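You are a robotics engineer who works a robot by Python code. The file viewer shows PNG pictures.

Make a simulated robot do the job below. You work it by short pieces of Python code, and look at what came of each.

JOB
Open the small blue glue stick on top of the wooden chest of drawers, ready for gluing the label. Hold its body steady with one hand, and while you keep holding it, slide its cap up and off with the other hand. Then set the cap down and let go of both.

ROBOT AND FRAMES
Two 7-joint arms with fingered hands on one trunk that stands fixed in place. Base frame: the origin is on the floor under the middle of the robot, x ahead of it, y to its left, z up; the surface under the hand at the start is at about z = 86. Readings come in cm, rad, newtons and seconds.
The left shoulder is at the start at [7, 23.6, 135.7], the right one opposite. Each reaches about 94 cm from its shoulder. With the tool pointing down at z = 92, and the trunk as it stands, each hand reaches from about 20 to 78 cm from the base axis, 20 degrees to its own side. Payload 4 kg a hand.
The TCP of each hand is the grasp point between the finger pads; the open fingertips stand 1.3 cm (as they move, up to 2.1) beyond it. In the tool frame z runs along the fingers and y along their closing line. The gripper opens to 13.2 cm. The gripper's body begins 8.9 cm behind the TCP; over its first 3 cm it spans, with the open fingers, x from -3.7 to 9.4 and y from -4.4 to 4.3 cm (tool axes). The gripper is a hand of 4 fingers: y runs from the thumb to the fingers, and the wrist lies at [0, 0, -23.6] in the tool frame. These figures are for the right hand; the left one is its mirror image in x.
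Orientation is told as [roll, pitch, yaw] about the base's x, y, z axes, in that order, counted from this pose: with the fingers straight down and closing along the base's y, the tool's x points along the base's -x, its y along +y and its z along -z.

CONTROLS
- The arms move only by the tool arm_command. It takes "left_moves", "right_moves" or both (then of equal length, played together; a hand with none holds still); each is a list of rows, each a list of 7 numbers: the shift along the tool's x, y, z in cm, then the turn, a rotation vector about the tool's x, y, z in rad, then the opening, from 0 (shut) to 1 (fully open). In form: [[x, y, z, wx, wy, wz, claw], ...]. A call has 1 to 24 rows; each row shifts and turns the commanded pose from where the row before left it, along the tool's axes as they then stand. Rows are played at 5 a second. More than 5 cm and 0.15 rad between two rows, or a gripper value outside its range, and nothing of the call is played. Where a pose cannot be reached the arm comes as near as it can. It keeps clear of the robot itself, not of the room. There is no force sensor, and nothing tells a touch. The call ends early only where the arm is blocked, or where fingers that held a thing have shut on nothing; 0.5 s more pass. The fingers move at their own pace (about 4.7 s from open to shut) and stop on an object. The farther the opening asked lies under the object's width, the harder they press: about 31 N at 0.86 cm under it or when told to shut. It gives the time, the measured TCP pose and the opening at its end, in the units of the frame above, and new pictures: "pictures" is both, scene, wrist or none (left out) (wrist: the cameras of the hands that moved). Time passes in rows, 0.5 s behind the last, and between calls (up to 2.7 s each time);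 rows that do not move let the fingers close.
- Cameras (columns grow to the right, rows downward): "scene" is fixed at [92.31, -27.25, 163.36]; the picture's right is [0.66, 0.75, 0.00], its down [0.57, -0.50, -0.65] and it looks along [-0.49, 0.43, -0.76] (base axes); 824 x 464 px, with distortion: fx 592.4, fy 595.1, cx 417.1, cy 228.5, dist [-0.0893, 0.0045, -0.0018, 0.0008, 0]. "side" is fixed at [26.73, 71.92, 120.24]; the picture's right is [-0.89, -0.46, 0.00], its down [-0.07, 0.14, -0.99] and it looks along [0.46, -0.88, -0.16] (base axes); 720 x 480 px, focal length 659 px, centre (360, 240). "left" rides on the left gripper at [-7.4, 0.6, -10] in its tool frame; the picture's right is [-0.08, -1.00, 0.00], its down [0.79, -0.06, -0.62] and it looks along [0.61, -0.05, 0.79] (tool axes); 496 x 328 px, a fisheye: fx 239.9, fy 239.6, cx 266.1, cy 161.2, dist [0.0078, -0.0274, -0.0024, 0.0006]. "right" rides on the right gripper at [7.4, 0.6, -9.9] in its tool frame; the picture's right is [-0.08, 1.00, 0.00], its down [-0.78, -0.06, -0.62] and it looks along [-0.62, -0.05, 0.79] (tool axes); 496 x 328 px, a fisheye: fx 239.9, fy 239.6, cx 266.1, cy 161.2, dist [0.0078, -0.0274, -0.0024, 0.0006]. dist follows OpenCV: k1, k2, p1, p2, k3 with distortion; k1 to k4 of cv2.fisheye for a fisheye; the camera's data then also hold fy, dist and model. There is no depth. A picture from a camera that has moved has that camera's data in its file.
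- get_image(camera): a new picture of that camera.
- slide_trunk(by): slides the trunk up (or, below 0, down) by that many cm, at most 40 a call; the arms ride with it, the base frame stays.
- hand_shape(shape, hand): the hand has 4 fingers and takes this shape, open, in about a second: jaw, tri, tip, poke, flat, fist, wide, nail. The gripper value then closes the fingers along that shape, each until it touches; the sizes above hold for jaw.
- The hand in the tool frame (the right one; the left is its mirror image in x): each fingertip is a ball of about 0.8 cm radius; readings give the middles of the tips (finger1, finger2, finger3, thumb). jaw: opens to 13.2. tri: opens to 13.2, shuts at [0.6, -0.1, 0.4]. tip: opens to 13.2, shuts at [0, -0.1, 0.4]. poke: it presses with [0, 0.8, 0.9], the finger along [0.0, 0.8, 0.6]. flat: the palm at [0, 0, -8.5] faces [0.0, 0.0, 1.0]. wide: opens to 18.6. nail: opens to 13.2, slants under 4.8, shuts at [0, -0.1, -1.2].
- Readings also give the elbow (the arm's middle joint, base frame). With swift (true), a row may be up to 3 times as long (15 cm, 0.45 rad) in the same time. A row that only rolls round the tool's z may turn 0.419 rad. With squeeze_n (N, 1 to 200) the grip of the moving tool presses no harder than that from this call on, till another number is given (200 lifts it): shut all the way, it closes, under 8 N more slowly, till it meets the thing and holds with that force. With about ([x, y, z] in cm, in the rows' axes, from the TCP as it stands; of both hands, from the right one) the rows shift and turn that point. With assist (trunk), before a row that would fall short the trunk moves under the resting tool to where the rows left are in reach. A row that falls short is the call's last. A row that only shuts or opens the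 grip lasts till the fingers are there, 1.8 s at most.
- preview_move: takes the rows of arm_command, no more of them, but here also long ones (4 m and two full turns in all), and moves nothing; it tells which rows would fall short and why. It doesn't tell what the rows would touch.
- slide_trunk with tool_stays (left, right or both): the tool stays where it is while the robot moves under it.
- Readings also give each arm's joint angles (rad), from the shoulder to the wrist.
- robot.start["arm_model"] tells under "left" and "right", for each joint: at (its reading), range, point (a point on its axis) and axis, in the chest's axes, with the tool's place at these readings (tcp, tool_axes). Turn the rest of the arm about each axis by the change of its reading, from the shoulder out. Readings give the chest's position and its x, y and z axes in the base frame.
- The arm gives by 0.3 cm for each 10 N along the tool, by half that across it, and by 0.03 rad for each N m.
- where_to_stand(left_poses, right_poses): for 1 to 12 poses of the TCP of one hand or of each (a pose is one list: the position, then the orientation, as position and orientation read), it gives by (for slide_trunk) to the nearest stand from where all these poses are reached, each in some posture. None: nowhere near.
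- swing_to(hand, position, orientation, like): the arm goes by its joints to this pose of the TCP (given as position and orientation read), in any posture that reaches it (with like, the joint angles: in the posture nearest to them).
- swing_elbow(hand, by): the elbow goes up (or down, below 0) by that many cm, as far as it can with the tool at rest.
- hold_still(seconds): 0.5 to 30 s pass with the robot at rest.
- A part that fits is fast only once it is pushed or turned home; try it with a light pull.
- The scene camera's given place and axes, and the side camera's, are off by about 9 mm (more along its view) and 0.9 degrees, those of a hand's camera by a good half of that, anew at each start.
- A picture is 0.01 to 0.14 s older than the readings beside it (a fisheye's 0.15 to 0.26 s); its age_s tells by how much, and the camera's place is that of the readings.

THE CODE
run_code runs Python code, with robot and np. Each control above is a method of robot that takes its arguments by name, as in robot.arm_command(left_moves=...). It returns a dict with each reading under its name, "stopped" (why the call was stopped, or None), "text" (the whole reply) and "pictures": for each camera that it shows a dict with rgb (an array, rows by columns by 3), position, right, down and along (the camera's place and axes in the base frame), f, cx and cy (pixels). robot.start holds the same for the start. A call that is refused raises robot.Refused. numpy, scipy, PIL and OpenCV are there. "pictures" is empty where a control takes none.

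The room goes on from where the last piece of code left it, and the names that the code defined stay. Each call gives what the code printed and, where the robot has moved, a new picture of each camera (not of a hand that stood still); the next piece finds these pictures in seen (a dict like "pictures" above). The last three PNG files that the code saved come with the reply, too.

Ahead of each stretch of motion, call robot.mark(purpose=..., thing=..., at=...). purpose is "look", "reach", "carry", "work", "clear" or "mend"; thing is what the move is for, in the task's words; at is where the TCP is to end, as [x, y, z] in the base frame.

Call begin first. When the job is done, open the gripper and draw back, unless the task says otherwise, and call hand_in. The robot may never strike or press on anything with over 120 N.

Request:
begin()

```text
The code runs in /workdir/runs/start0.
time: 0.0
left_position: [61.4, 31.58, 114.55]
left_orientation: [-0.001, 0.002, 0.0]
left_width: 13.18
left_shape: jaw
left_fingertips: [[-2.28, 7.43, 0.46], [0.01, 7.39, 0.55], [2.32, 7.52, 0.47], [0.02, -7.64, 0.46]]
left_joint angles: [2.026, 0.644, -2.054, 1.339, -1.463, 0.393, -2.513]
left_elbow: [33.84, 42.51, 147.33]
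right_position: [60.46, -19.87, 121.64]
right_orientation: [0.001, 0.001, 0.0]
right_width: 13.18
right_shape: jaw
right_fingertips: [[2.29, 7.35, 0.56], [-0.01, 7.35, 0.49], [-2.39, 7.41, 0.55], [-0.04, -7.51, 0.4]]
right_joint angles: [2.168, 0.417, -2.07, 1.37, -1.461, 0.571, 0.848]
right_elbow: [35.04, -35.0, 152.96]
trunk travel left (down, up): [-83.6, 10.4]
chest position: [0.49, 0.04, 135.56]
chest axes: [[1.0, -0.0002, -0.0043], [0.0002, 1.0, -0.0005], [0.0043, 0.0005, 1.0]]
at 0 s; pictures: scene, right, left, side
```

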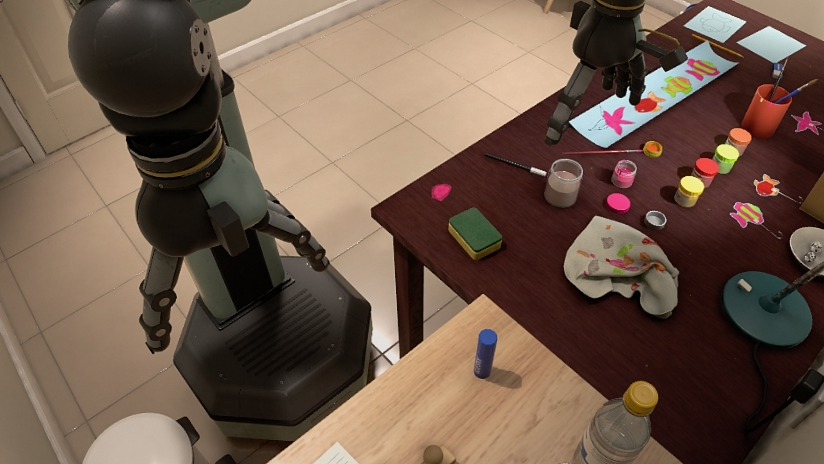

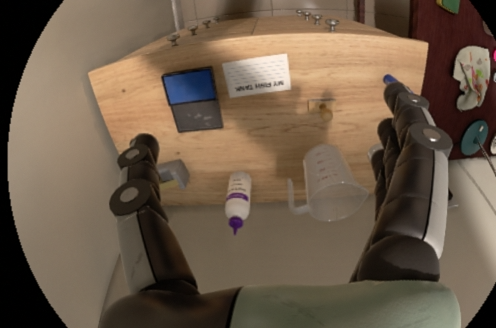

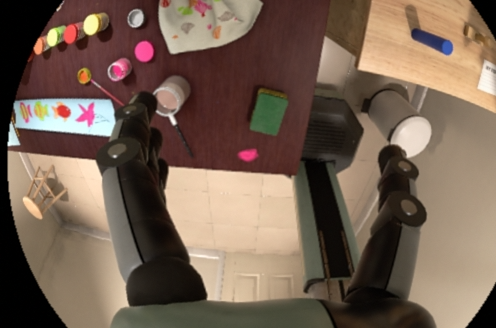

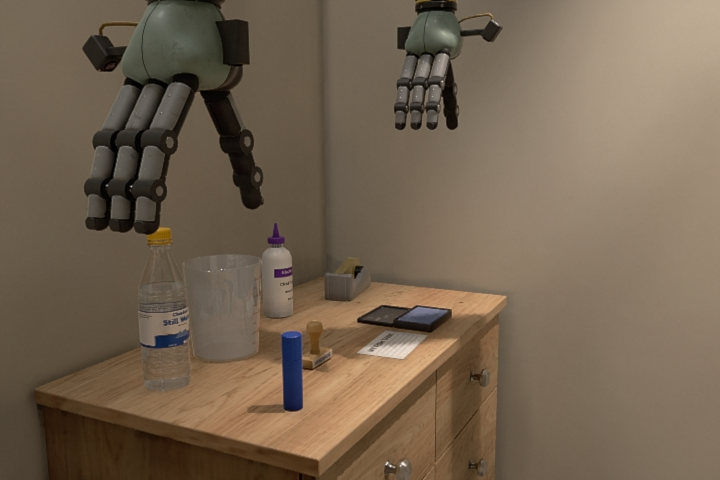

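```python
import cv2, json
from PIL import Image
S=robot.start
print(S.keys())
for k,v in S['pictures'].items():
    print(k,{a:b for a,b in v.items() if a!='rgb'})
print(S['arm_model'])
def crop(img,x0,y0,x1,y1,s,name):
    c=img[y0:y1,x0:x1]
    c=cv2.resize(c,None,fx=s,fy=s,interpolation=cv2.INTER_CUBIC)
    Image.fromarray(c).save(name)
P=S['pictures']
crop(P['scene']['rgb'],450,315,530,395,10,'a.png')
crop(P['side']['rgb'],250,320,350,420,9,'b.png')
crop(P['left']['rgb'],400,10,470,70,12,'c.png')
```

```text
dict_keys(['stopped', 'text', 'time', 'left_position', 'left_orientation', 'left_width', 'left_shape', 'left_fingertips', 'left_joint angles', 'left_elbow', 'right_position', 'right_orientation', 'right_width', 'right_shape', 'right_fingertips', 'right_joint angles', 'right_elbow', 'trunk travel left (down, up)', 'chest position', 'chest axes', 'pictures', 'arm_model'])
scene {'position': array([ 92.31, -27.25, 163.36]), 'right': array([0.6609, 0.7504, 0.    ]), 'down': array([ 0.5703, -0.5023, -0.65  ]), 'along': array([-0.4878,  0.4296, -0.7599]), 'f': 592.4, 'cx': 417.1, 'cy': 228.5, 'fy': 595.1, 'dist': array([-0.0893,  0.0045, -0.0018,  0.0008,  0.    ]), 'model': 'radial', 'age_s': 0.134}
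right {'position': array([ 53.1 , -19.45, 131.59]), 'right': array([ 7.700e-02,  9.971e-01, -7.000e-04]), 'down': array([ 0.785 , -0.0602,  0.6166]), 'along': array([ 0.6147, -0.0479, -0.7873]), 'f': 239.9, 'cx': 266.1, 'cy': 161.2, 'fy': 239.6, 'dist': array([ 0.0078, -0.0274, -0.0024,  0.0006]), 'model': 'fisheye', 'age_s': 0.201}
left {'position': array([ 68.74,  32.22, 124.65]), 'right': array([ 0.0776, -0.997 ,  0.0027]), 'down': array([-0.7844, -0.0593,  0.6174]), 'along': array([-0.6153, -0.0501, -0.7866]), 'f': 239.9, 'cx': 266.1, 'cy': 161.2, 'fy': 239.6, 'dist': array([ 0.0078, -0.0274, -0.0024,  0.0006]), 'model': 'fisheye', 'age_s': 0.201}
side {'position': array([ 26.73,  71.92, 120.24]), 'right': array([-0.8871, -0.4616,  0.    ]), 'down': array([-0.0744,  0.1431, -0.9869]), 'along': array([ 0.4555, -0.8755, -0.1613]), 'f': 659.4, 'cx': 360.0, 'cy': 240.0, 'age_s': 0.128}
{'left': {'at': [2.02615, 0.64385, -2.05425, 1.33867, -1.46189, 0.39287, -2.51293], 'range': [[-1.15192, 2.96706], [-0.40143, 2.56563], [-2.56563, 2.56563], [0.03491, 2.51327], [-1.46608, 1.46608], [-2.00713, 2.00713], [-3.00197, 3.00197]], 'point': [[6.42, 16.16, 0.06], [6.42, 23.49, 0.07], [13.89, 29.74, 3.77], [33.46, 42.11, 11.83], [58.39, 29.01, 10.4], [60.21, 31.45, 3.16], [60.25, 31.45, -2.34]], 'axis': [[0.0, -1.0, -0.0005], [-0.4436, -0.0004, 0.8962], [-0.7168, -0.6001, -0.3551], [0.1427, 0.3722, -0.9171], [-0.5406, -0.7468, -0.3873], [-0.8087, 0.5883, -0.0056], [-0.0073, -0.0005, 1.0]], 'slides': [False, False, False, False, False, False, False], 'tcp': [60.38, 31.46, -20.47], 'tool_axes': [[-1.0, 0.0002, -0.0073], [0.0002, 1.0, 0.0005], [0.0073, 0.0005, -1.0]]}, 'right': {'at': [2.16718, 0.41696, -2.06979, 1.37061, -1.46119, 0.57072, 0.84806], 'range': [[-1.15192, 2.96706], [-0.40143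, 2.56563], [-2.56563, 2.56563], [0.03491, 2.51327], [-1.46608, 1.46608], [-2.00713, 2.00713], [-3.00197, 3.00197]], 'point': [[6.42, -16.29, 0.05], [6.42, -23.62, 0.04], [14.28, -27.84, 5.43], [34.39, -35.17, 17.38], [56.04, -17.13, 16.66], [59.27, -19.94, 10.08], [59.31, -19.94, 4.58]], 'axis': [[0.0, -1.0, -0.0005], [0.5652, 0.0004, -0.8249], [0.7543, -0.4053, 0.5166], [-0.3364, 0.4372, 0.8341], [0.627, -0.5569, 0.5447], [0.6616, 0.7498, 0.005], [0.0073, 0.0002, -1.0]], 'slides': [False, False, False, False, False, False, False], 'tcp': [59.44, -19.93, -13.56], 'tool_axes': [[-1.0, 0.0002, -0.0073], [0.0002, 1.0, 0.0002], [0.0073, 0.0002, -1.0]]}}
at 0 s; pictures: a.png, b.png, c.png
```

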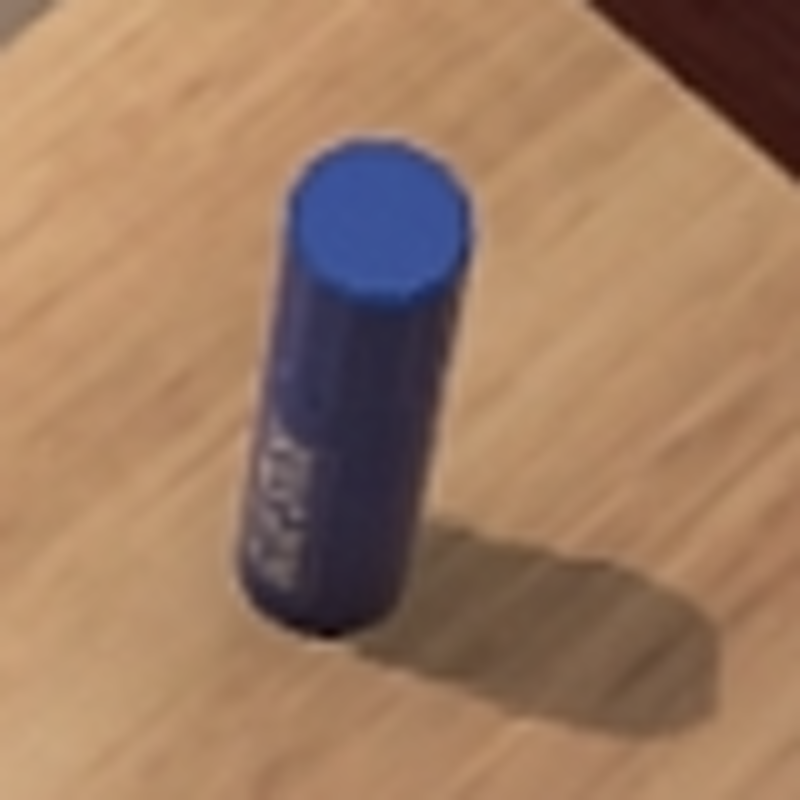

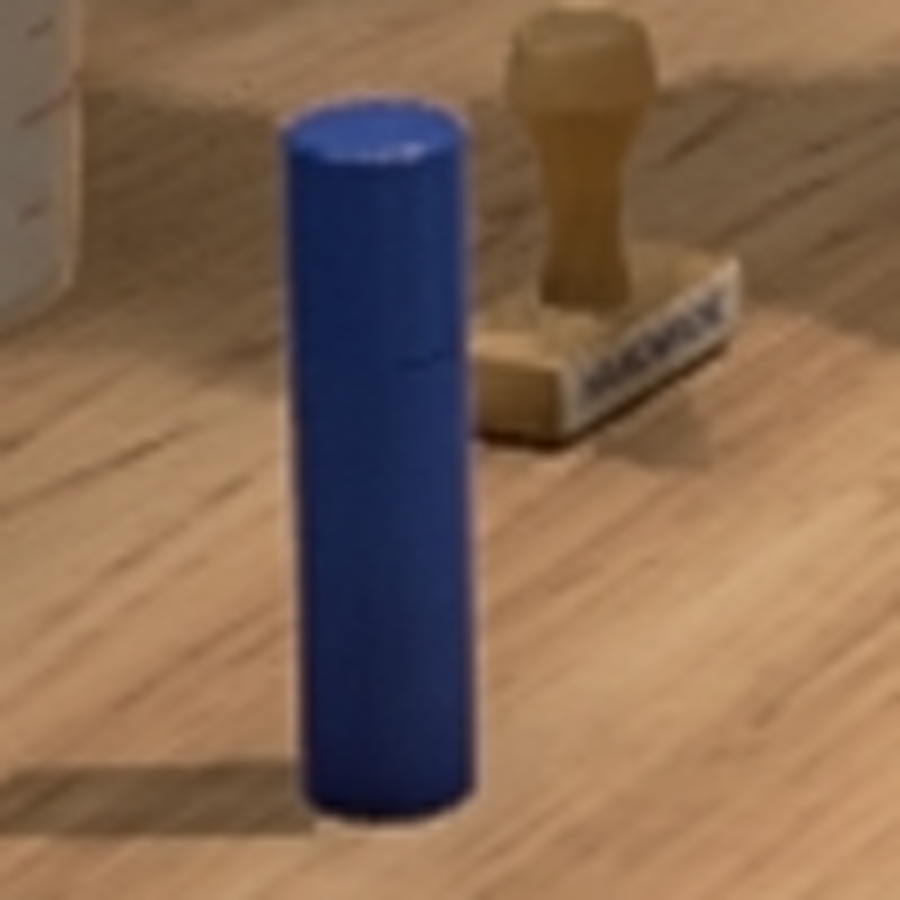

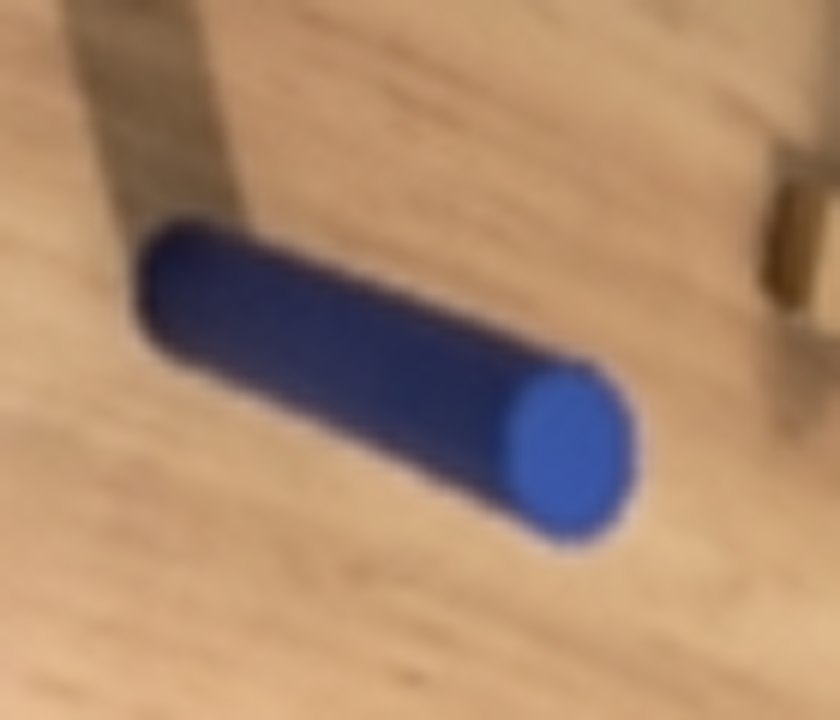

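```python
from scipy.spatial.transform import Rotation as Rot
from scipy.optimize import least_squares
def Kmat(c): return np.array([[c['f'],0,c['cx']],[0,c.get('fy',c['f']),c['cy']],[0,0,1.]])
def ray(c,u,v):
    p=np.array([[[u,v]]],float)
    m=c.get('model')
    if m=='fisheye': n=cv2.fisheye.undistortPoints(p,Kmat(c),np.array(c['dist'],float))[0,0]
    elif m=='radial': n=cv2.undistortPoints(p,Kmat(c),np.array(c['dist'],float))[0,0]
    else: n=np.array([(u-c['cx'])/c['f'],(v-c['cy'])/c['f']])
    d=n[0]*np.array(c['right'])+n[1]*np.array(c['down'])+np.array(c['along'])
    return np.array(c['position'],float),d/np.linalg.norm(d)
def proj(c,X):
    X=np.atleast_2d(np.array(X,float))-c['position']
    Y=np.stack([X@c['right'],X@c['down'],X@c['along']],1)
    m=c.get('model')
    if m=='fisheye':
        r=np.hypot(Y[:,0],Y[:,1]); th=np.arctan2(r,Y[:,2]); k=c['dist']
        td=th*(1+k[0]*th**2+k[1]*th**4+k[2]*th**6+k[3]*th**8)
        return np.stack([c['f']*td*Y[:,0]/r+c['cx'],c['fy']*td*Y[:,1]/r+c['cy']],1)
    if m=='radial':
        return cv2.projectPoints(Y,np.zeros(3),np.zeros(3),Kmat(c),np.array(c['dist'],float))[0][:,0]
    return np.stack([c['f']*Y[:,0]/Y[:,2]+c['cx'],c['f']*Y[:,1]/Y[:,2]+c['cy']],1)
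def tri(rays):
    A=np.zeros((3,3));b=np.zeros(3)
    for o,d in rays:
        M=np.eye(3)-np.outer(d,d);A+=M;b+=M@o
    X=np.linalg.solve(A,b)
    return X,[round(float(np.linalg.norm(np.cross(X-o,d))),2) for o,d in rays]
def onz(c,u,v,z):
    o,d=ray(c,u,v); return o+d*(z-o[2])/d[2]
np.set_printoptions(precision=2,suppress=True)
def uc(x0,y0,s,u,v): return (x0+(u+.5)/s-.5,y0+(v+.5)/s-.5)
top={'scene':uc(450,315,10,380,220),'side':uc(250,320,9,376,132),'left':uc(400,10,12,570,455)}
bot={'scene':uc(450,315,10,322,565),'side':uc(250,320,9,390,790),'left':uc(400,10,12,195,292)}
for nm,d in (('top',top),('bot',bot)):
    print(nm,tri([ray(P[k],*d[k]) for k in d]))
    for a,b in (('scene','side'),('scene','left'),('side','left')):
        print('  ',a,b,tri([ray(P[k],*d[k]) for k in (a,b)]))
print('corner',tri([ray(P['scene'],484,294),ray(P['side'],320,459),ray(P['left'],358,66)]))
crop(P['right']['rgb'],300,10,460,170,6,'a.png')
crop(P['left']['rgb'],336,0,496,140,6,'b.png')
crop(P['scene']['rgb'],260,270,720,464,2.5,'c.png')
```

```text
top (array([69.19,  6.26, 95.74]), [0.67, 1.05, 0.51])
   scene side (array([69.55,  6.1 , 95.77]), [0.83, 0.83])
   scene left (array([68.69,  5.86, 95.33]), [0.01, 0.01])
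   side left (array([69.02,  7.57, 96.56]), [0.56, 0.56])
bot (array([69.28,  6.12, 86.27]), [0.59, 1.01, 0.52])
   scene side (array([69.61,  6.05, 86.24]), [0.78, 0.78])
   scene left (array([68.81,  5.77, 85.88]), [0.04, 0.04])
   side left (array([69.15,  7.14, 87.06]), [0.62, 0.62])
corner (array([60.19, 15.74, 86.03]), [0.52, 0.49, 0.07])
at 0 s; pictures: a.png, b.png, c.png
```

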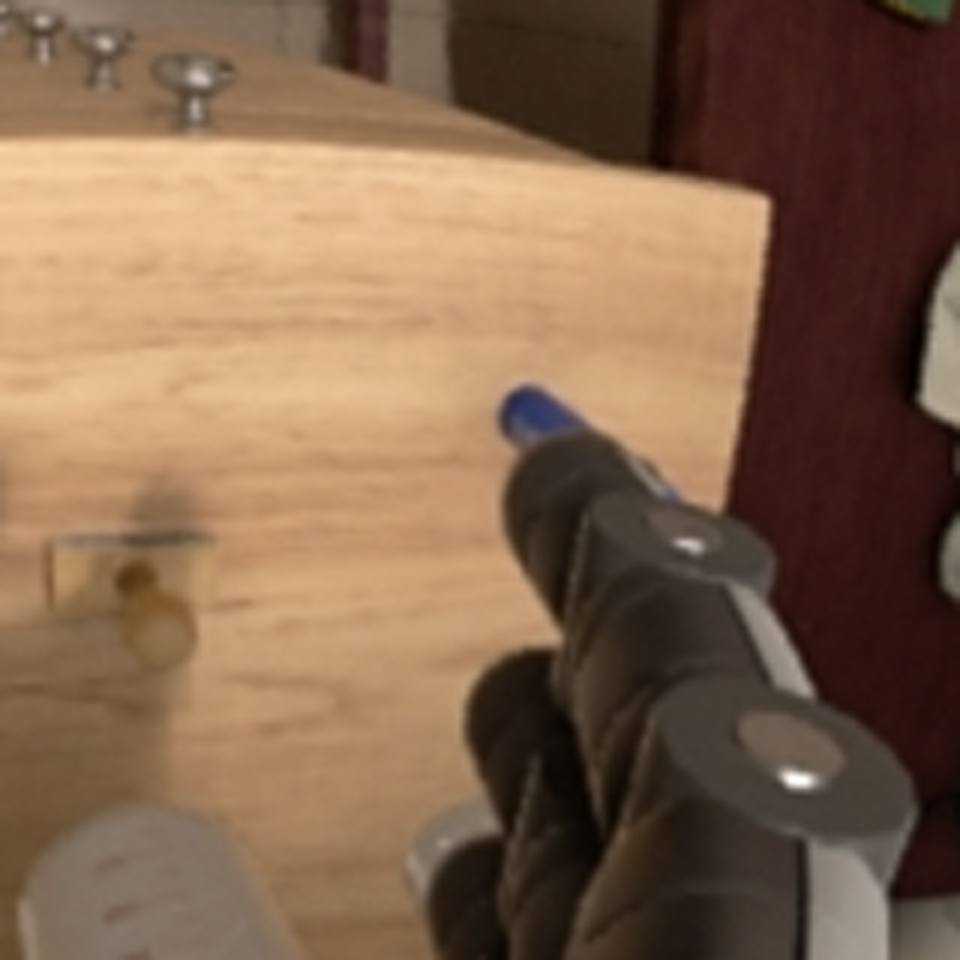

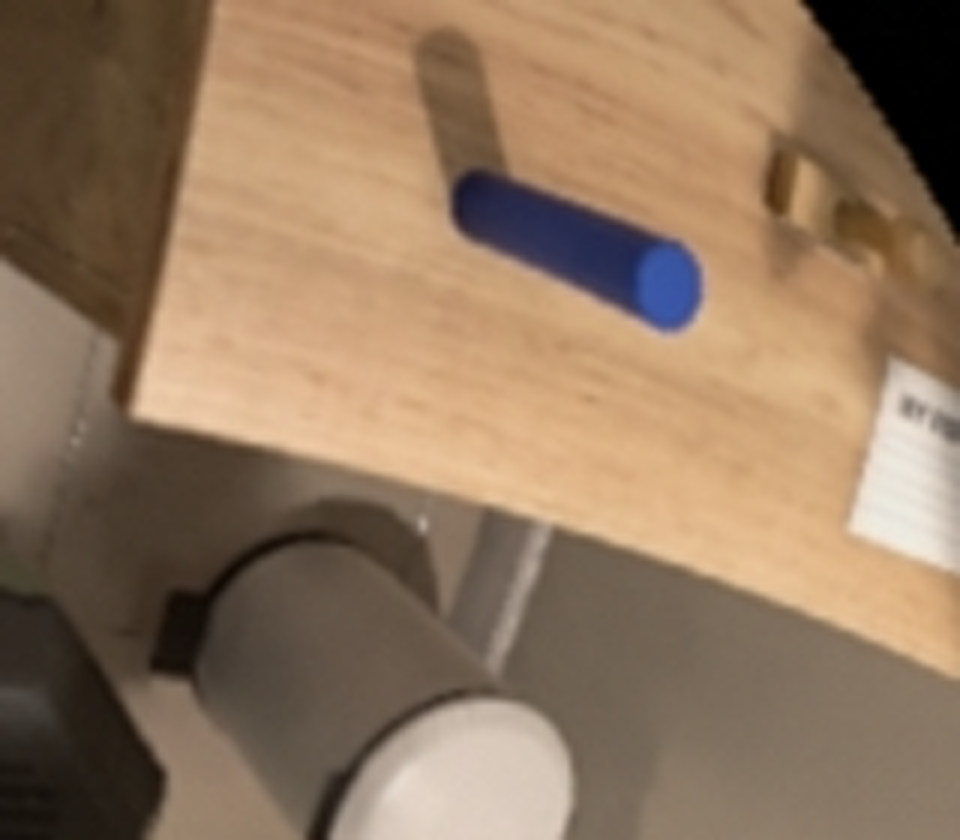

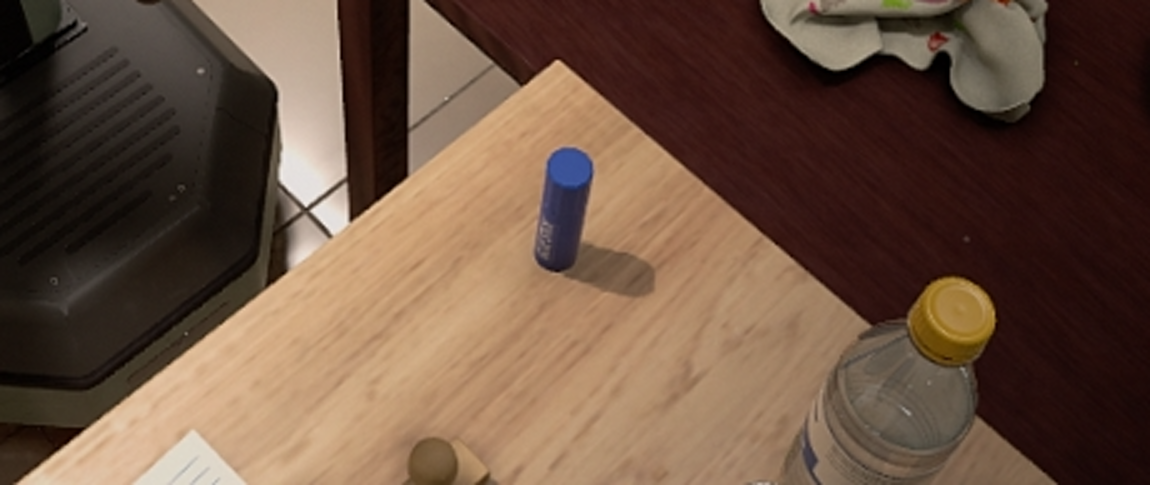

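```python
R0=np.diag([-1.,1,-1])
def Rof(rpy): return Rot.from_euler('xyz',rpy).as_matrix()@R0
def rpyof(R): return Rot.from_matrix(R@R0.T).as_euler('xyz')
def tips(r,h): return np.array(r[h+'_position'])+np.array(r[h+'_fingertips'])@Rof(r[h+'_orientation']).T
def show(c,box,s,name,pts=None,rad=0.8,gain=1.0):
    x0,y0,x1,y1=box
    im=cv2.resize(c['rgb'][y0:y1,x0:x1],None,fx=s,fy=s,interpolation=cv2.INTER_CUBIC)
    im=np.ascontiguousarray((255*(im/255.)**(1/gain)).astype(np.uint8))
    if pts is not None:
        for X in pts:
            u,v=proj(c,X)[0]; r=rad*c['f']/np.linalg.norm(np.array(X)-c['position'])*s
            q=(int(round((u-x0+.5)*s-.5)),int(round((v-y0+.5)*s-.5)))
            cv2.circle(im,q,max(2,int(r)),(0,255,0),1); cv2.circle(im,q,1,(255,0,0),-1)
    Image.fromarray(im).save(name)
T=np.vstack([tips(S,'left'),tips(S,'right')])
show(P['side'],(60,0,520,260),3,'a.png',T,gain=1.5)
show(P['scene'],(100,180,360,380),4,'b.png',T,gain=1.5)
show(P['scene'],(510,0,710,170),5,'c.png',T,gain=1.5)
```

```text
at 0 s; pictures: a.png, b.png, c.png
```

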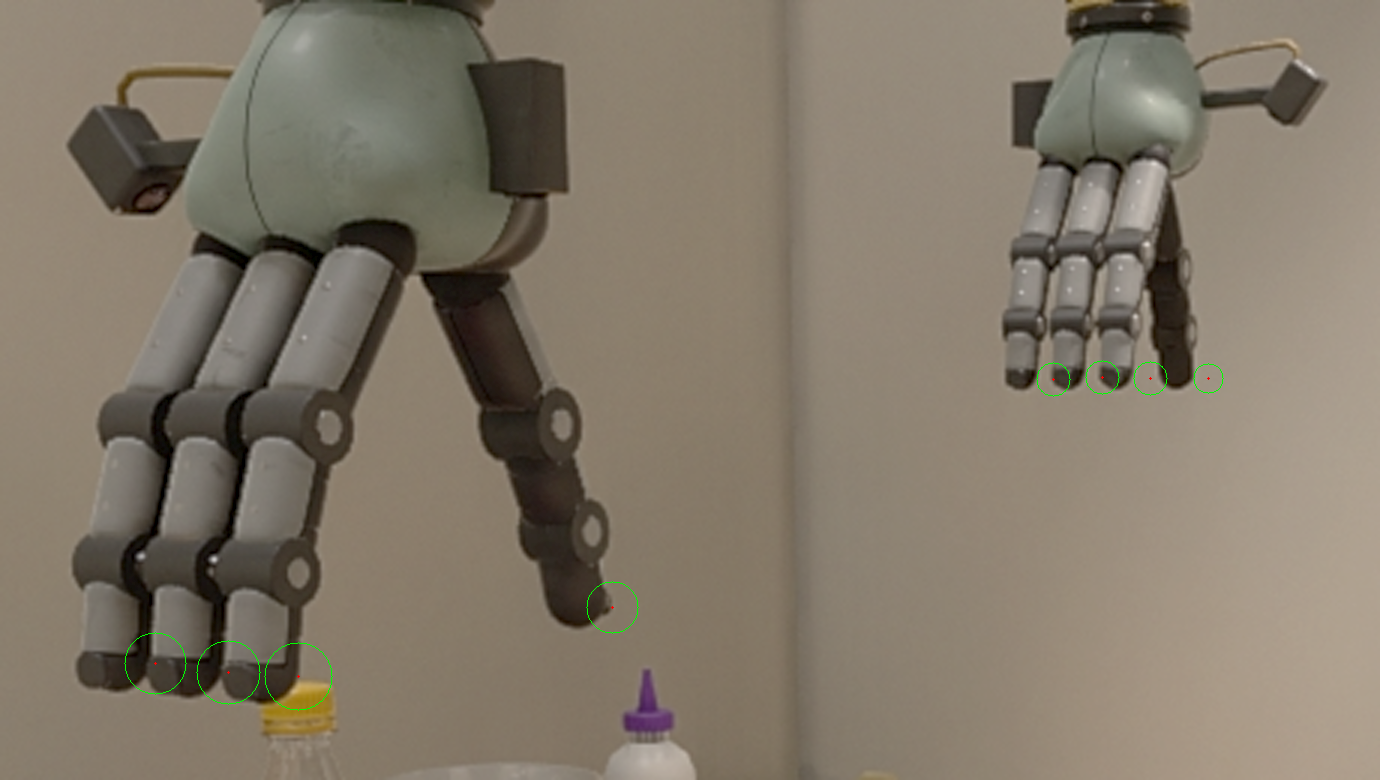

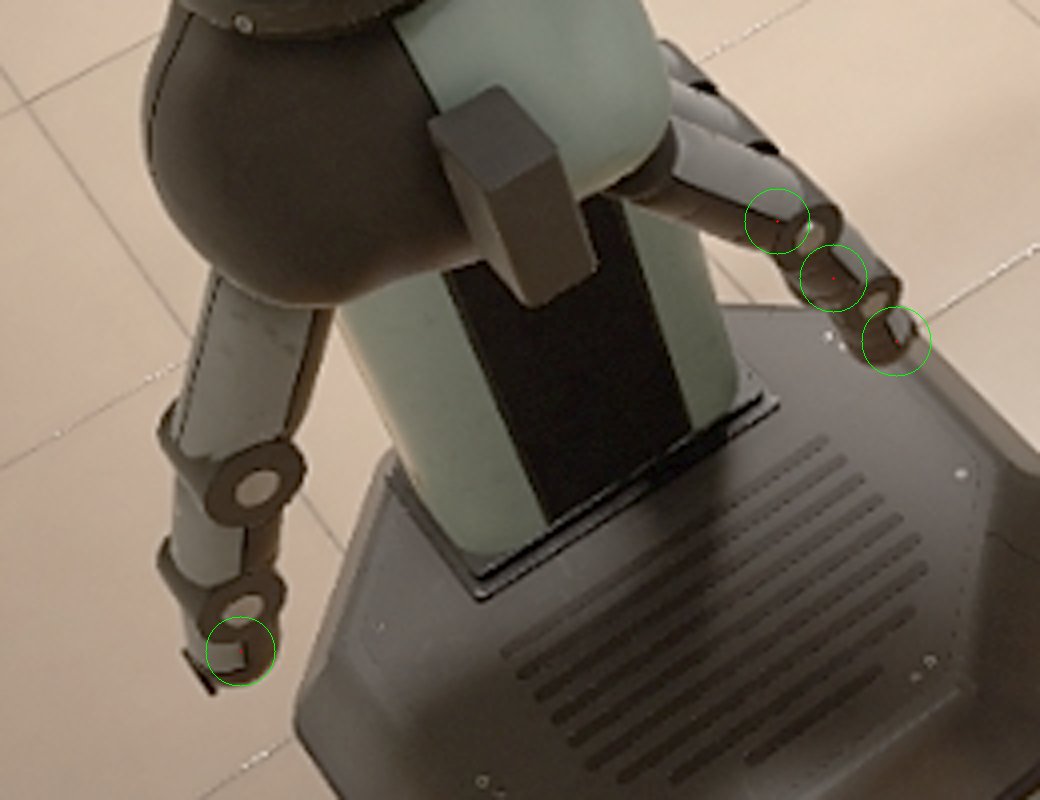

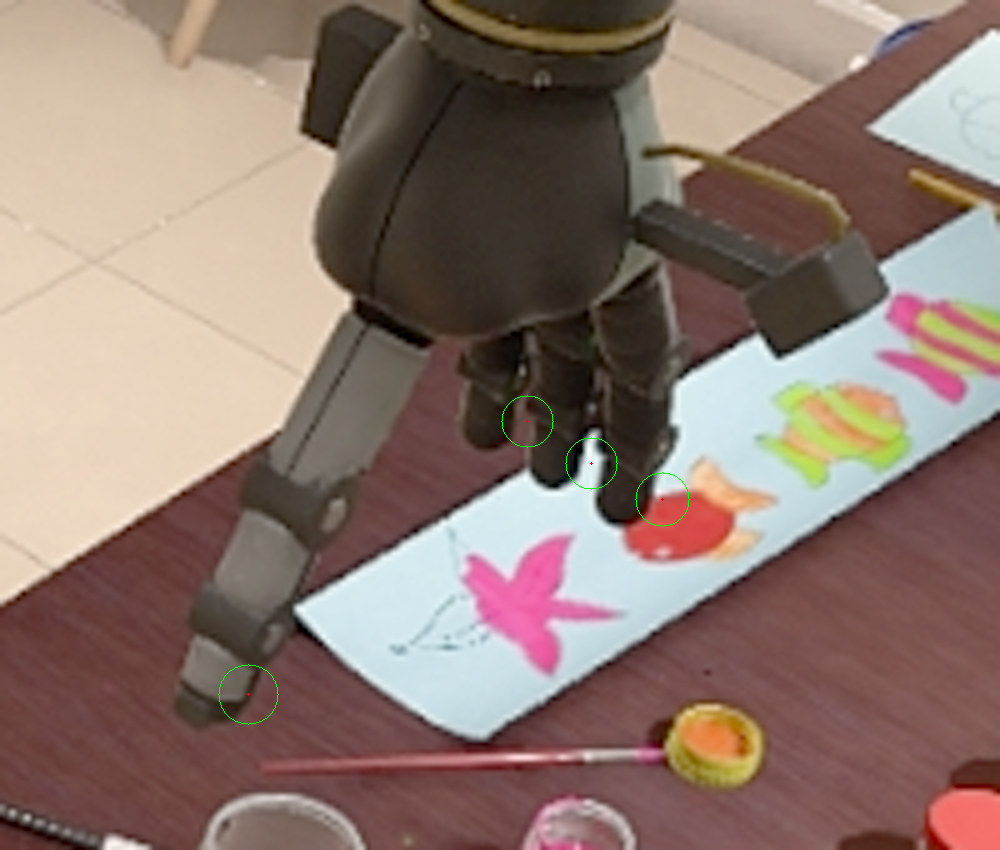

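```python
show(P['right'],(70,10,460,250),3.5,'a.png',gain=1.2)
show(P['side'],(20,210,530,480),2.8,'b.png',gain=1.3)
show(P['left'],(0,0,330,180),4,'c.png',gain=1.3)
```

```text
at 0 s; pictures: a.png, b.png, c.png
```

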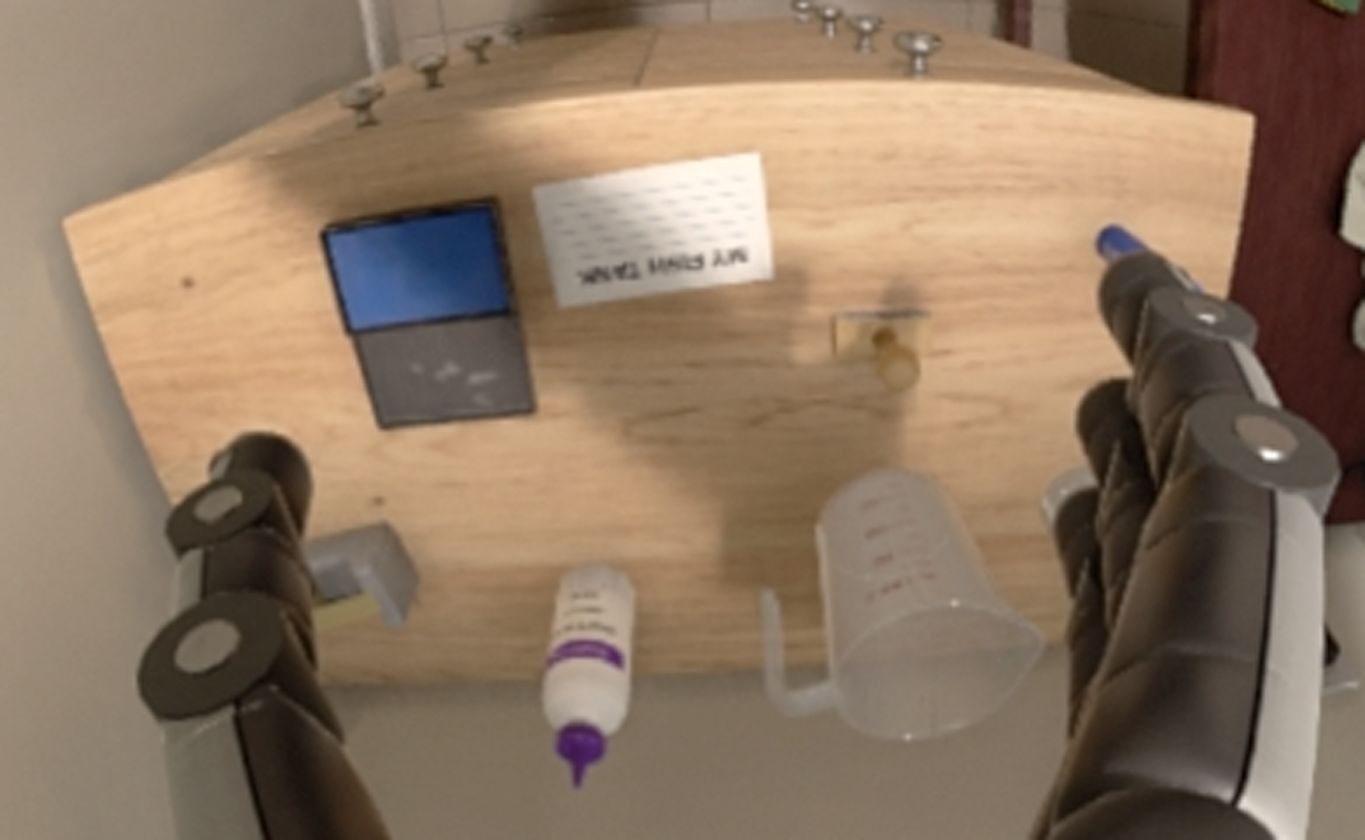

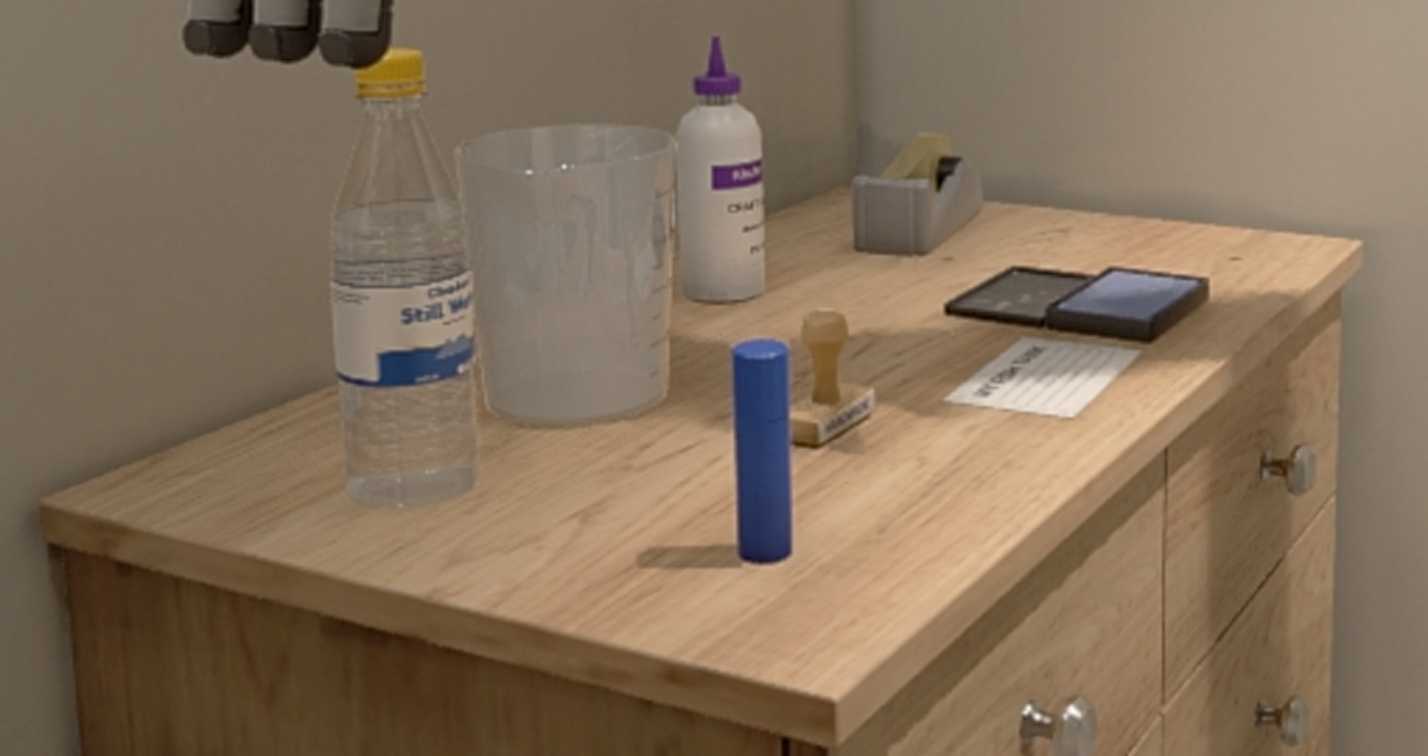

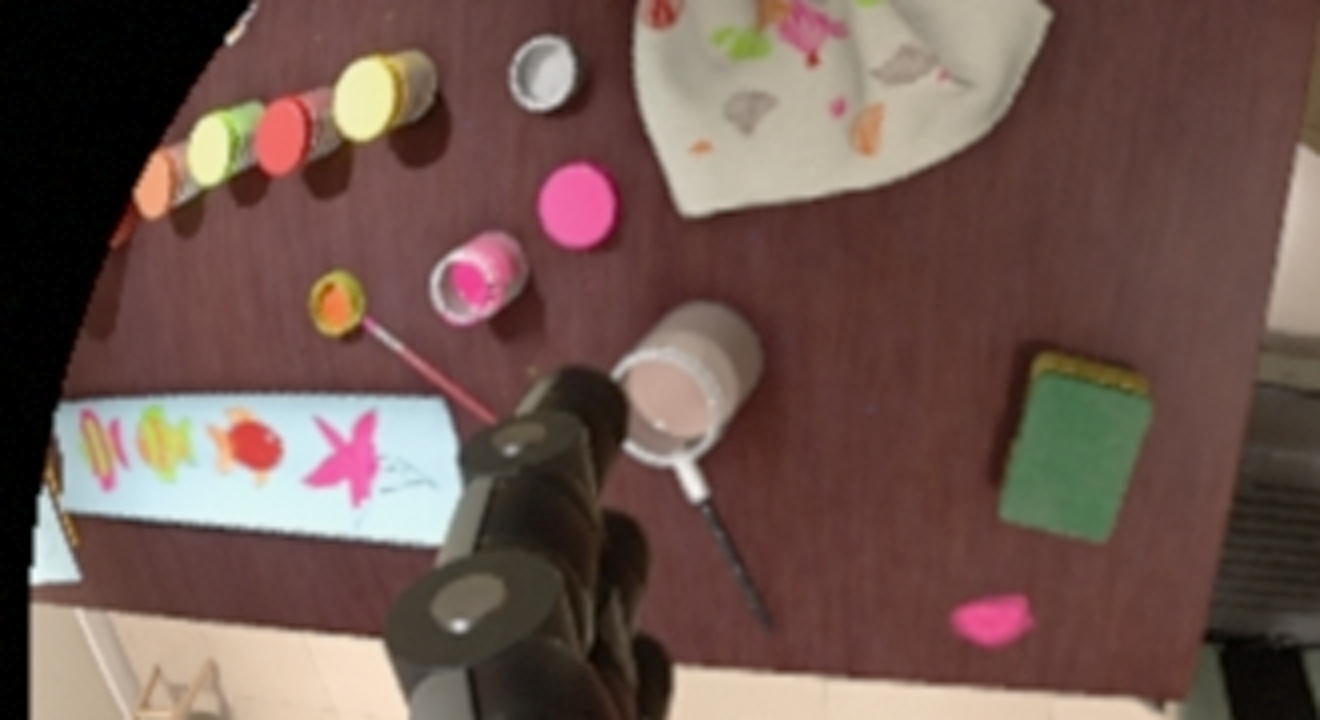

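```python
show(P['scene'],(350,20,790,290),3.2,'a.png',gain=1.3)
```

```text
at 0 s; pictures: a.png
```

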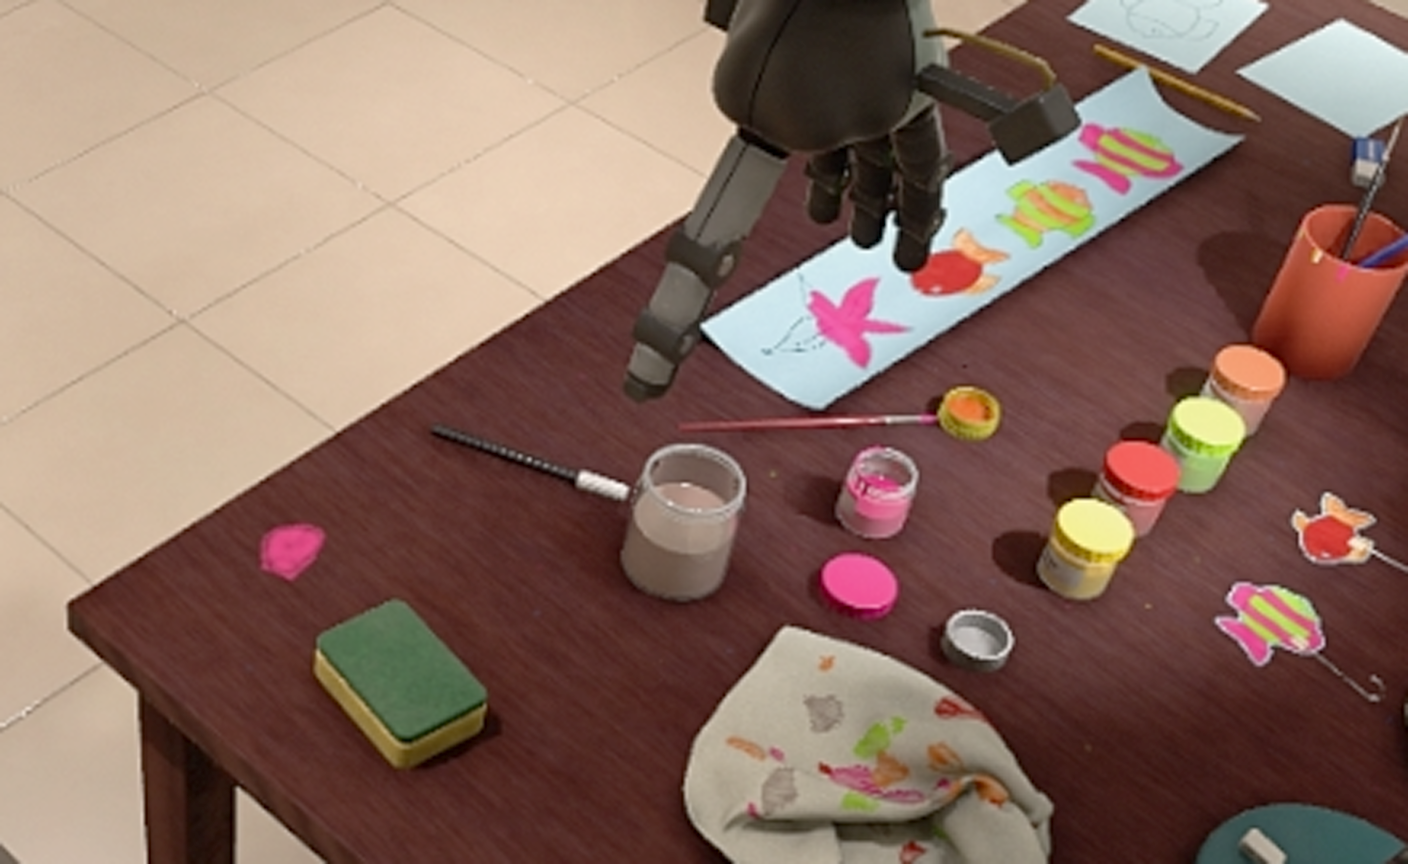

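```python
rr=lambda u,v:uc(70,10,3.5,u,v); sd=lambda u,v:uc(20,210,2.8,u,v); lf=lambda u,v:uc(0,0,4,u,v); sc=lambda u,v:uc(350,20,3.2,u,v)
l2=lambda u,v:uc(336,0,6,u,v); s2=lambda u,v:uc(260,270,2.5,u,v); r2=lambda u,v:uc(300,10,6,u,v)
obs=[] # (name, camname, cam, uv, sigma)
def add(n,**k):
    for c,uv in k.items(): obs.append((n,c,P[c],uv,0.7))
add('top',**top); add('bot',right=r2(526,413),**bot)
add('cFL',scene=s2(559,60),side=sd(836,700),left=l2(131,411),right=r2(771,200))
add('cFR',side=sd(1362,241),right=rr(63,221))
add('lab1',scene=s2(193,430),side=sd(1074,418),left=l2(848,531),right=rr(759,153))
add('lab2',side=sd(944,400),left=l2(891,358),right=rr(774,279))
add('lab3',side=sd(1143,351),right=rr(532,188))
add('lab4',side=sd(1022,337),right=rr(560,307))
add('knot',side=sd(1236,259),right=rr(187,283))
add('knot2',side=sd(948,259),right=rr(377,500))
add('nozzle',side=sd(715,37),right=rr(577,786))
add('stamp',side=sd(824,314),right=rr(898,371),scene=s2(432,461))
add('bottle',side=sd(391,53),scene=s2(958,312))
add('pink',scene=sc(860,581),left=lf(577,207))
add('yel',scene=sc(1094,525),left=lf(361,99))
add('red',scene=sc(1141,466),left=lf(281,137))
add('grn',scene=sc(1206,420),left=lf(209,150))
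add('brush',scene=sc(433,430),left=lf(771,630))
add('blot',scene=sc(292,550),left=lf(993,621))
add('tc',scene=sc(68,605),left=lf(1186,700))
add('sponge',scene=sc(401,668),left=lf(1076,457))
known={}
tl=tips(S,'left');tr=tips(S,'right')
def addk(n,X,c,cam,uv,s=1.0): known[n]=np.array(X); obs.append((n,c,cam,uv,s))
for i,uv in enumerate([(115,660),(188,665),(262,669),(577,601)]): addk('L%d'%i,tl[i],'side',P['side'],uc(60,0,3,*uv))
for i,uv in enumerate([(1116,372),(1068,373),(1020,373),(1176,373)]): addk('R%d'%i,tr[i],'side',P['side'],uc(60,0,3,*uv))
for i,uv in enumerate([(624,497),(555,461),(490,423),(217,692)]): addk('L%d'%i,tl[i],'scene',P['scene'],uc(510,0,5,*uv))
addk('R2',tr[2],'scene',P['scene'],uc(100,180,4,882,335)); addk('R3',tr[3],'scene',P['scene'],uc(100,180,4,243,650))
CN=['scene','side','left','right']
def fix(cam,d):
    A=np.stack([cam['right'],cam['down'],cam['along']],1)
    c=dict(cam); c['position']=np.array(cam['position'])+A@d[:3]
    B=A@Rot.from_rotvec(d[3:]).as_matrix(); c['right'],c['down'],c['along']=B.T
    return c
flat=['bot','cFL','cFR','lab1','lab2','lab3','lab4','knot','knot2']
def BA():
    global D,X3
    names=sorted({o[0] for o in obs}-set(known))
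    x0=np.concatenate([np.zeros(24),[86.]]+[tri([ray(o[2],*o[3]) for o in obs if o[0]==n])[0] for n in names])
    def un(x): return {c:x[6*i:6*i+6] for i,c in enumerate(CN)},x[24],{n:x[25+3*i:28+3*i] for i,n in enumerate(names)}
    def f(x):
        D,z,X=un(x);X={**X,**known};r=[]
        for n,c,cam,uv,s in obs: r+=list((proj(fix(cam,D[c]),X[n])[0]-uv)/s)
        for c in CN:
            k=1 if c in('scene','side') else .55
            r+=list(D[c][:3]/(np.array([.5,.5,.8])*k))+list(D[c][3:]/(.01*k))
        for n in flat: r.append((X[n][2]-z)/.05)
        r+=list((X['top'][:2]-X['bot'][:2])/.03); r.append((z-86)/.4)
        return np.array(r)
    s=least_squares(f,x0,loss='soft_l1',f_scale=1.5)
    D,z,X3=un(s.x)
    C=np.linalg.inv(s.jac.T@s.jac); i=names.index('top')
    print('z',z,'rms',np.sqrt(np.mean(s.fun**2)),'sd top',np.sqrt(np.diag(C))[25+3*i:28+3*i],'sd z',np.sqrt(C[24,24]))
    for c in CN: print(c,D[c][:3],np.degrees(D[c][3:]))
    for j,o in enumerate(obs):
        if np.abs(s.fun[2*j:2*j+2]).max()>1.8: print('res',o[0],o[1],s.fun[2*j:2*j+2])
    return z
ZT=BA()
for n in X3: print(n,X3[n])
F=lambda c,src=None: fix((src or P)[c],D[c])
print('diam side',(468-283)/9/659.4*((X3['top']-F('side')['position'])@F('side')['along']),'scene',(474-287)/10/592.4*((X3['top']-F('scene')['position'])@F('scene')['along']))
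o,d=ray(F('side'),*uc(250,320,9,425,363))
t=np.linspace(60,100,4001);pp=o+t[:,None]*d;i=np.argmax(np.linalg.norm(pp[:,:2]-X3['top'][:2],axis=1)<1.25);print('seam',pp[i])
for nm,uv in dict(jugbase=sd(575,390),bottlebase=sd(411,485),backL=sd(40,503)).items(): print(nm,onz(F('side'),*uv,ZT))
for uv in [(835,315),(930,312),(930,352),(837,358)]: print('stamp',onz(F('right'),*rr(*uv),ZT+1.3))
```

```text
z 86.05379324237703 rms 0.5454691119990283 sd top [0.12 0.09 0.12] sd z 0.13798406102970753
scene [ 0.19  0.49 -0.76] [0.4  0.19 0.64]
side [0.1  0.13 0.09] [-0.09  0.84  0.33]
left [-0.09  0.01 -0.57] [-0.14  0.12 -0.45]
right [ 0.06  0.5  -0.56] [-0.24  0.14  0.36]
res stamp right [0.67 1.84]
blot [31.43 33.92 75.02]
bot [69.2   5.86 86.04]
bottle [ 88.94   6.76 107.52]
brush [29.83 48.85 75.43]
cFL [59.88 15.78 85.99]
cFR [ 59.57 -61.82  86.05]
grn [67.59 84.05 80.48]
knot [ 66.42 -52.8   86.05]
knot2 [ 85.08 -43.88  86.04]
lab1 [ 63.6  -16.11  86.08]
lab2 [ 71.2  -15.66  86.08]
lab3 [ 64.49 -28.86  86.07]
lab4 [ 72.15 -28.32  86.07]
nozzle [ 95.05 -29.36 103.4 ]
pink [58.73 58.04 76.34]
red [66.72 77.16 79.96]
sponge [45.21 29.77 78.16]
stamp [74.92 -9.31 92.28]
tc [25.21 20.13 74.69]
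top [69.2   5.87 95.53]
yel [67.48 70.09 79.8 ]
diam side 2.523986865962864 scene 2.4538345832591086
seam [68.12  6.49 92.6 ]
jugbase [90.93 -8.38 86.05]
bottlebase [89.17  6.69 86.05]
backL [103.56  16.29  86.05]
stamp [ 73.33 -12.15  87.35]
stamp [73.36 -6.39 87.35]
stamp [76.05 -6.22 87.35]
stamp [ 76.18 -12.01  87.35]
at 0 s; pictures: none, as the robot has not moved
```

```python
AX=X3['top'][:2].copy()
def pose(yaw,pitch): return Rof([0,np.radians(pitch),np.radians(yaw)])
def row(p0,Ra,p1,Rb,g): return list(map(float,list(Ra.T@(np.array(p1)-p0))+list(Rot.from_matrix(Ra.T@Rb).as_rotvec())+[g]))
pl0=np.array(S['left_position']);Rl0=Rof(S['left_orientation']);pr0=np.array(S['right_position']);Rr0=Rof(S['right_orientation'])
for yaw in (-15,-30,-45,-60):
    R=pose(yaw,-75); g=np.array([*AX,90.]) - 1.0*R[:,2]; pre=g-7*R[:,2]
    r=robot.preview_move(left_moves=[row(pl0,Rl0,pre,R,.4),row(pre,R,g,R,.4)])
    print('L',yaw,r['text'])
print(r.keys())
for yaw,pitch in ((-45,0),(-45,20),(-60,20),(-75,25),(-90,25),(105,0),(120,0),(120,-15),(135,0)):
    R=pose(yaw,pitch); g=np.array([*AX,94.2]) - 1.0*R[:,2]; pre=g-7*R[:,2]; up=g+[0,0,6]; dn=np.array([66,-5,87.7])-R[:,2]
    r=robot.preview_move(right_moves=[row(pr0,Rr0,pre,R,.4),row(pre,R,g,R,.4),row(g,R,up,R,.4),row(up,R,dn,R,.4)])
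    print('R',yaw,pitch,R[:,2],r['text'])
```

```text
L -15 left hand would fall short: row 1, 2 (row 1: joint 3, 7 at its end (1 is at the shoulder); short by 4.4 cm and 0.175 rad; another posture of the arm reaches the last pose; with assist the robot looks for a place from which the rows are in reach)
left fingertips at the last pose, as now bent (base frame): [[71.1, 12.9, 92.5], [70.5, 13.1, 90.3], [69.9, 13.2, 88.1], [66.5, -1.4, 90.3]]
L -30 left hand would fall short: row 1, 2 (row 1: joint 3, 7 at its end (1 is at the shoulder); short by 5.8 cm and 0.262 rad; another posture of the arm reaches the last pose; with assist the robot looks for a place from which the rows are in reach)
left fingertips at the last pose, as now bent (base frame): [[72.8, 12.2, 92.5], [72.3, 12.5, 90.3], [71.8, 12.8, 88.1], [64.7, -0.5, 90.3]]
L -45 left hand would fall short: row 1, 2 (row 1: joint 3, 7 at its end (1 is at the shoulder); short by 6.7 cm and 0.332 rad; another posture of the arm reaches the last pose; with assist the robot looks for a place from which the rows are in reach)
left fingertips at the last pose, as now bent (base frame): [[74.4, 11.0, 92.5], [73.9, 11.4, 90.3], [73.5, 11.8, 88.1], [63.3, 0.9, 90.3]]
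L -60 left hand would fall short: row 1, 2 (row 1: joint 3, 7 at its end (1 is at the shoulder); short by 7.0 cm and 0.384 rad; another posture of the arm reaches the last pose; with assist the robot looks for a place from which the rows are in reach)
left fingertips at the last pose, as now bent (base frame): [[75.5, 9.4, 92.5], [75.2, 9.9, 90.3], [74.9, 10.5, 88.1], [62.2, 2.5, 90.3]]
dict_keys(['stopped', 'text', 'left hand would fall short', 'left fingertips at the last pose, as now bent (base frame)', 'pictures'])
R -45 0 [ 0.  0. -1.] right hand would fall short: row 1, 2, 3, 4 (row 1: joint 2, 3 at its end (1 is at the shoulder); short by 4.6 cm and 0.105 rad; another posture of the arm reaches the last pose; with assist the robot looks for a place from which the rows are in reach)
right fingertips at the last pose, as now bent (base frame): [[69.5, 1.8, 88.2], [71.1, 0.2, 88.2], [72.8, -1.4, 88.2], [60.6, -10.4, 88.3]]
R -45 20 [-0.24  0.24 -0.94] right hand would fall short: row 1, 2, 3, 4 (row 1: joint 3 at its end (1 is at the shoulder); short by 13.1 cm and 0.332 rad; another posture of the arm reaches the last pose; with assist the robot looks for a place from which the rows are in reach)
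right fingertips at the last pose, as now bent (base frame): [[69.7, 1.6, 88.9], [71.3, 0.1, 88.2], [72.8, -1.5, 87.4], [60.7, -10.5, 88.2]]
R -60 20 [-0.17  0.3  -0.94] right hand would fall short: row 1, 2, 3, 4 (row 1: joint 3 at its end (1 is at the shoulder); short by 7.0 cm and 0.244 rad; another posture of the arm reaches the last pose; with assist the robot looks for a place from which the rows are in reach)
right fingertips at the last pose, as now bent (base frame): [[71.3, 0.4, 88.9], [72.4, -1.5, 88.2], [73.5, -3.4, 87.4], [59.5, -9.0, 88.2]]
R -75 25 [-0.11  0.41 -0.91] every row is in reach
right fingertips at the last pose, as now bent (base frame): [[72.6, -1.3, 89.1], [73.1, -3.3, 88.2], [73.6, -5.4, 87.2], [58.7, -7.2, 88.2]]
R -90 25 [-0.    0.42 -0.91] every row is in reach
right fingertips at the last pose, as now bent (base frame): [[73.3, -3.2, 89.1], [73.3, -5.3, 88.1], [73.3, -7.3, 87.2], [58.4, -5.3, 88.2]]
R 105 0 [ 0.  0. -1.] right hand would fall short: row 1, 2, 3, 4 (row 1: joint 3 at its end (1 is at the shoulder); short by 4.3 cm and 0.227 rad; another posture of the arm reaches the last pose; with assist the robot looks for a place from which the rows are in reach)
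right fingertips at the last pose, as now bent (base frame): [[59.3, -9.2, 88.2], [58.7, -7.0, 88.2], [58.1, -4.7, 88.2], [73.1, -3.1, 88.3]]
R 120 0 [ 0.  0. -1.] right hand would fall short: row 1, 2, 3, 4 (row 1: joint 3 at its end (1 is at the shoulder); short by 4.6 cm and 0.297 rad; another posture of the arm reaches the last pose; with assist the robot looks for a place from which the rows are in reach)
right fingertips at the last pose, as now bent (base frame): [[60.6, -10.7, 88.2], [59.5, -8.8, 88.2], [58.3, -6.8, 88.2], [72.4, -1.3, 88.3]]
R 120 -15 [-0.13  0.22 -0.97] right hand would fall short: row 1, 2, 3, 4 (row 1: joint 3 at its end (1 is at the shoulder); short by 2.8 cm and 0.192 rad; another posture of the arm reaches the last pose; with assist the robot looks for a place from which the rows are in reach)
right fingertips at the last pose, as now bent (base frame): [[60.7, -10.8, 87.6], [59.6, -8.9, 88.2], [58.4, -6.9, 88.8], [72.5, -1.4, 88.3]]
R 135 0 [ 0.  0. -1.] right hand would fall short: row 1, 2, 3, 4 (row 1: joint 3 at its end (1 is at the shoulder); short by 4.2 cm and 0.279 rad; another posture of the arm reaches the last pose; with assist the robot looks for a place from which the rows are in reach)
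right fingertips at the last pose, as now bent (base frame): [[62.3, -11.9, 88.2], [60.7, -10.3, 88.2], [59.0, -8.7, 88.2], [71.2, 0.3, 88.3]]
at 0 s; pictures: scene, side
```

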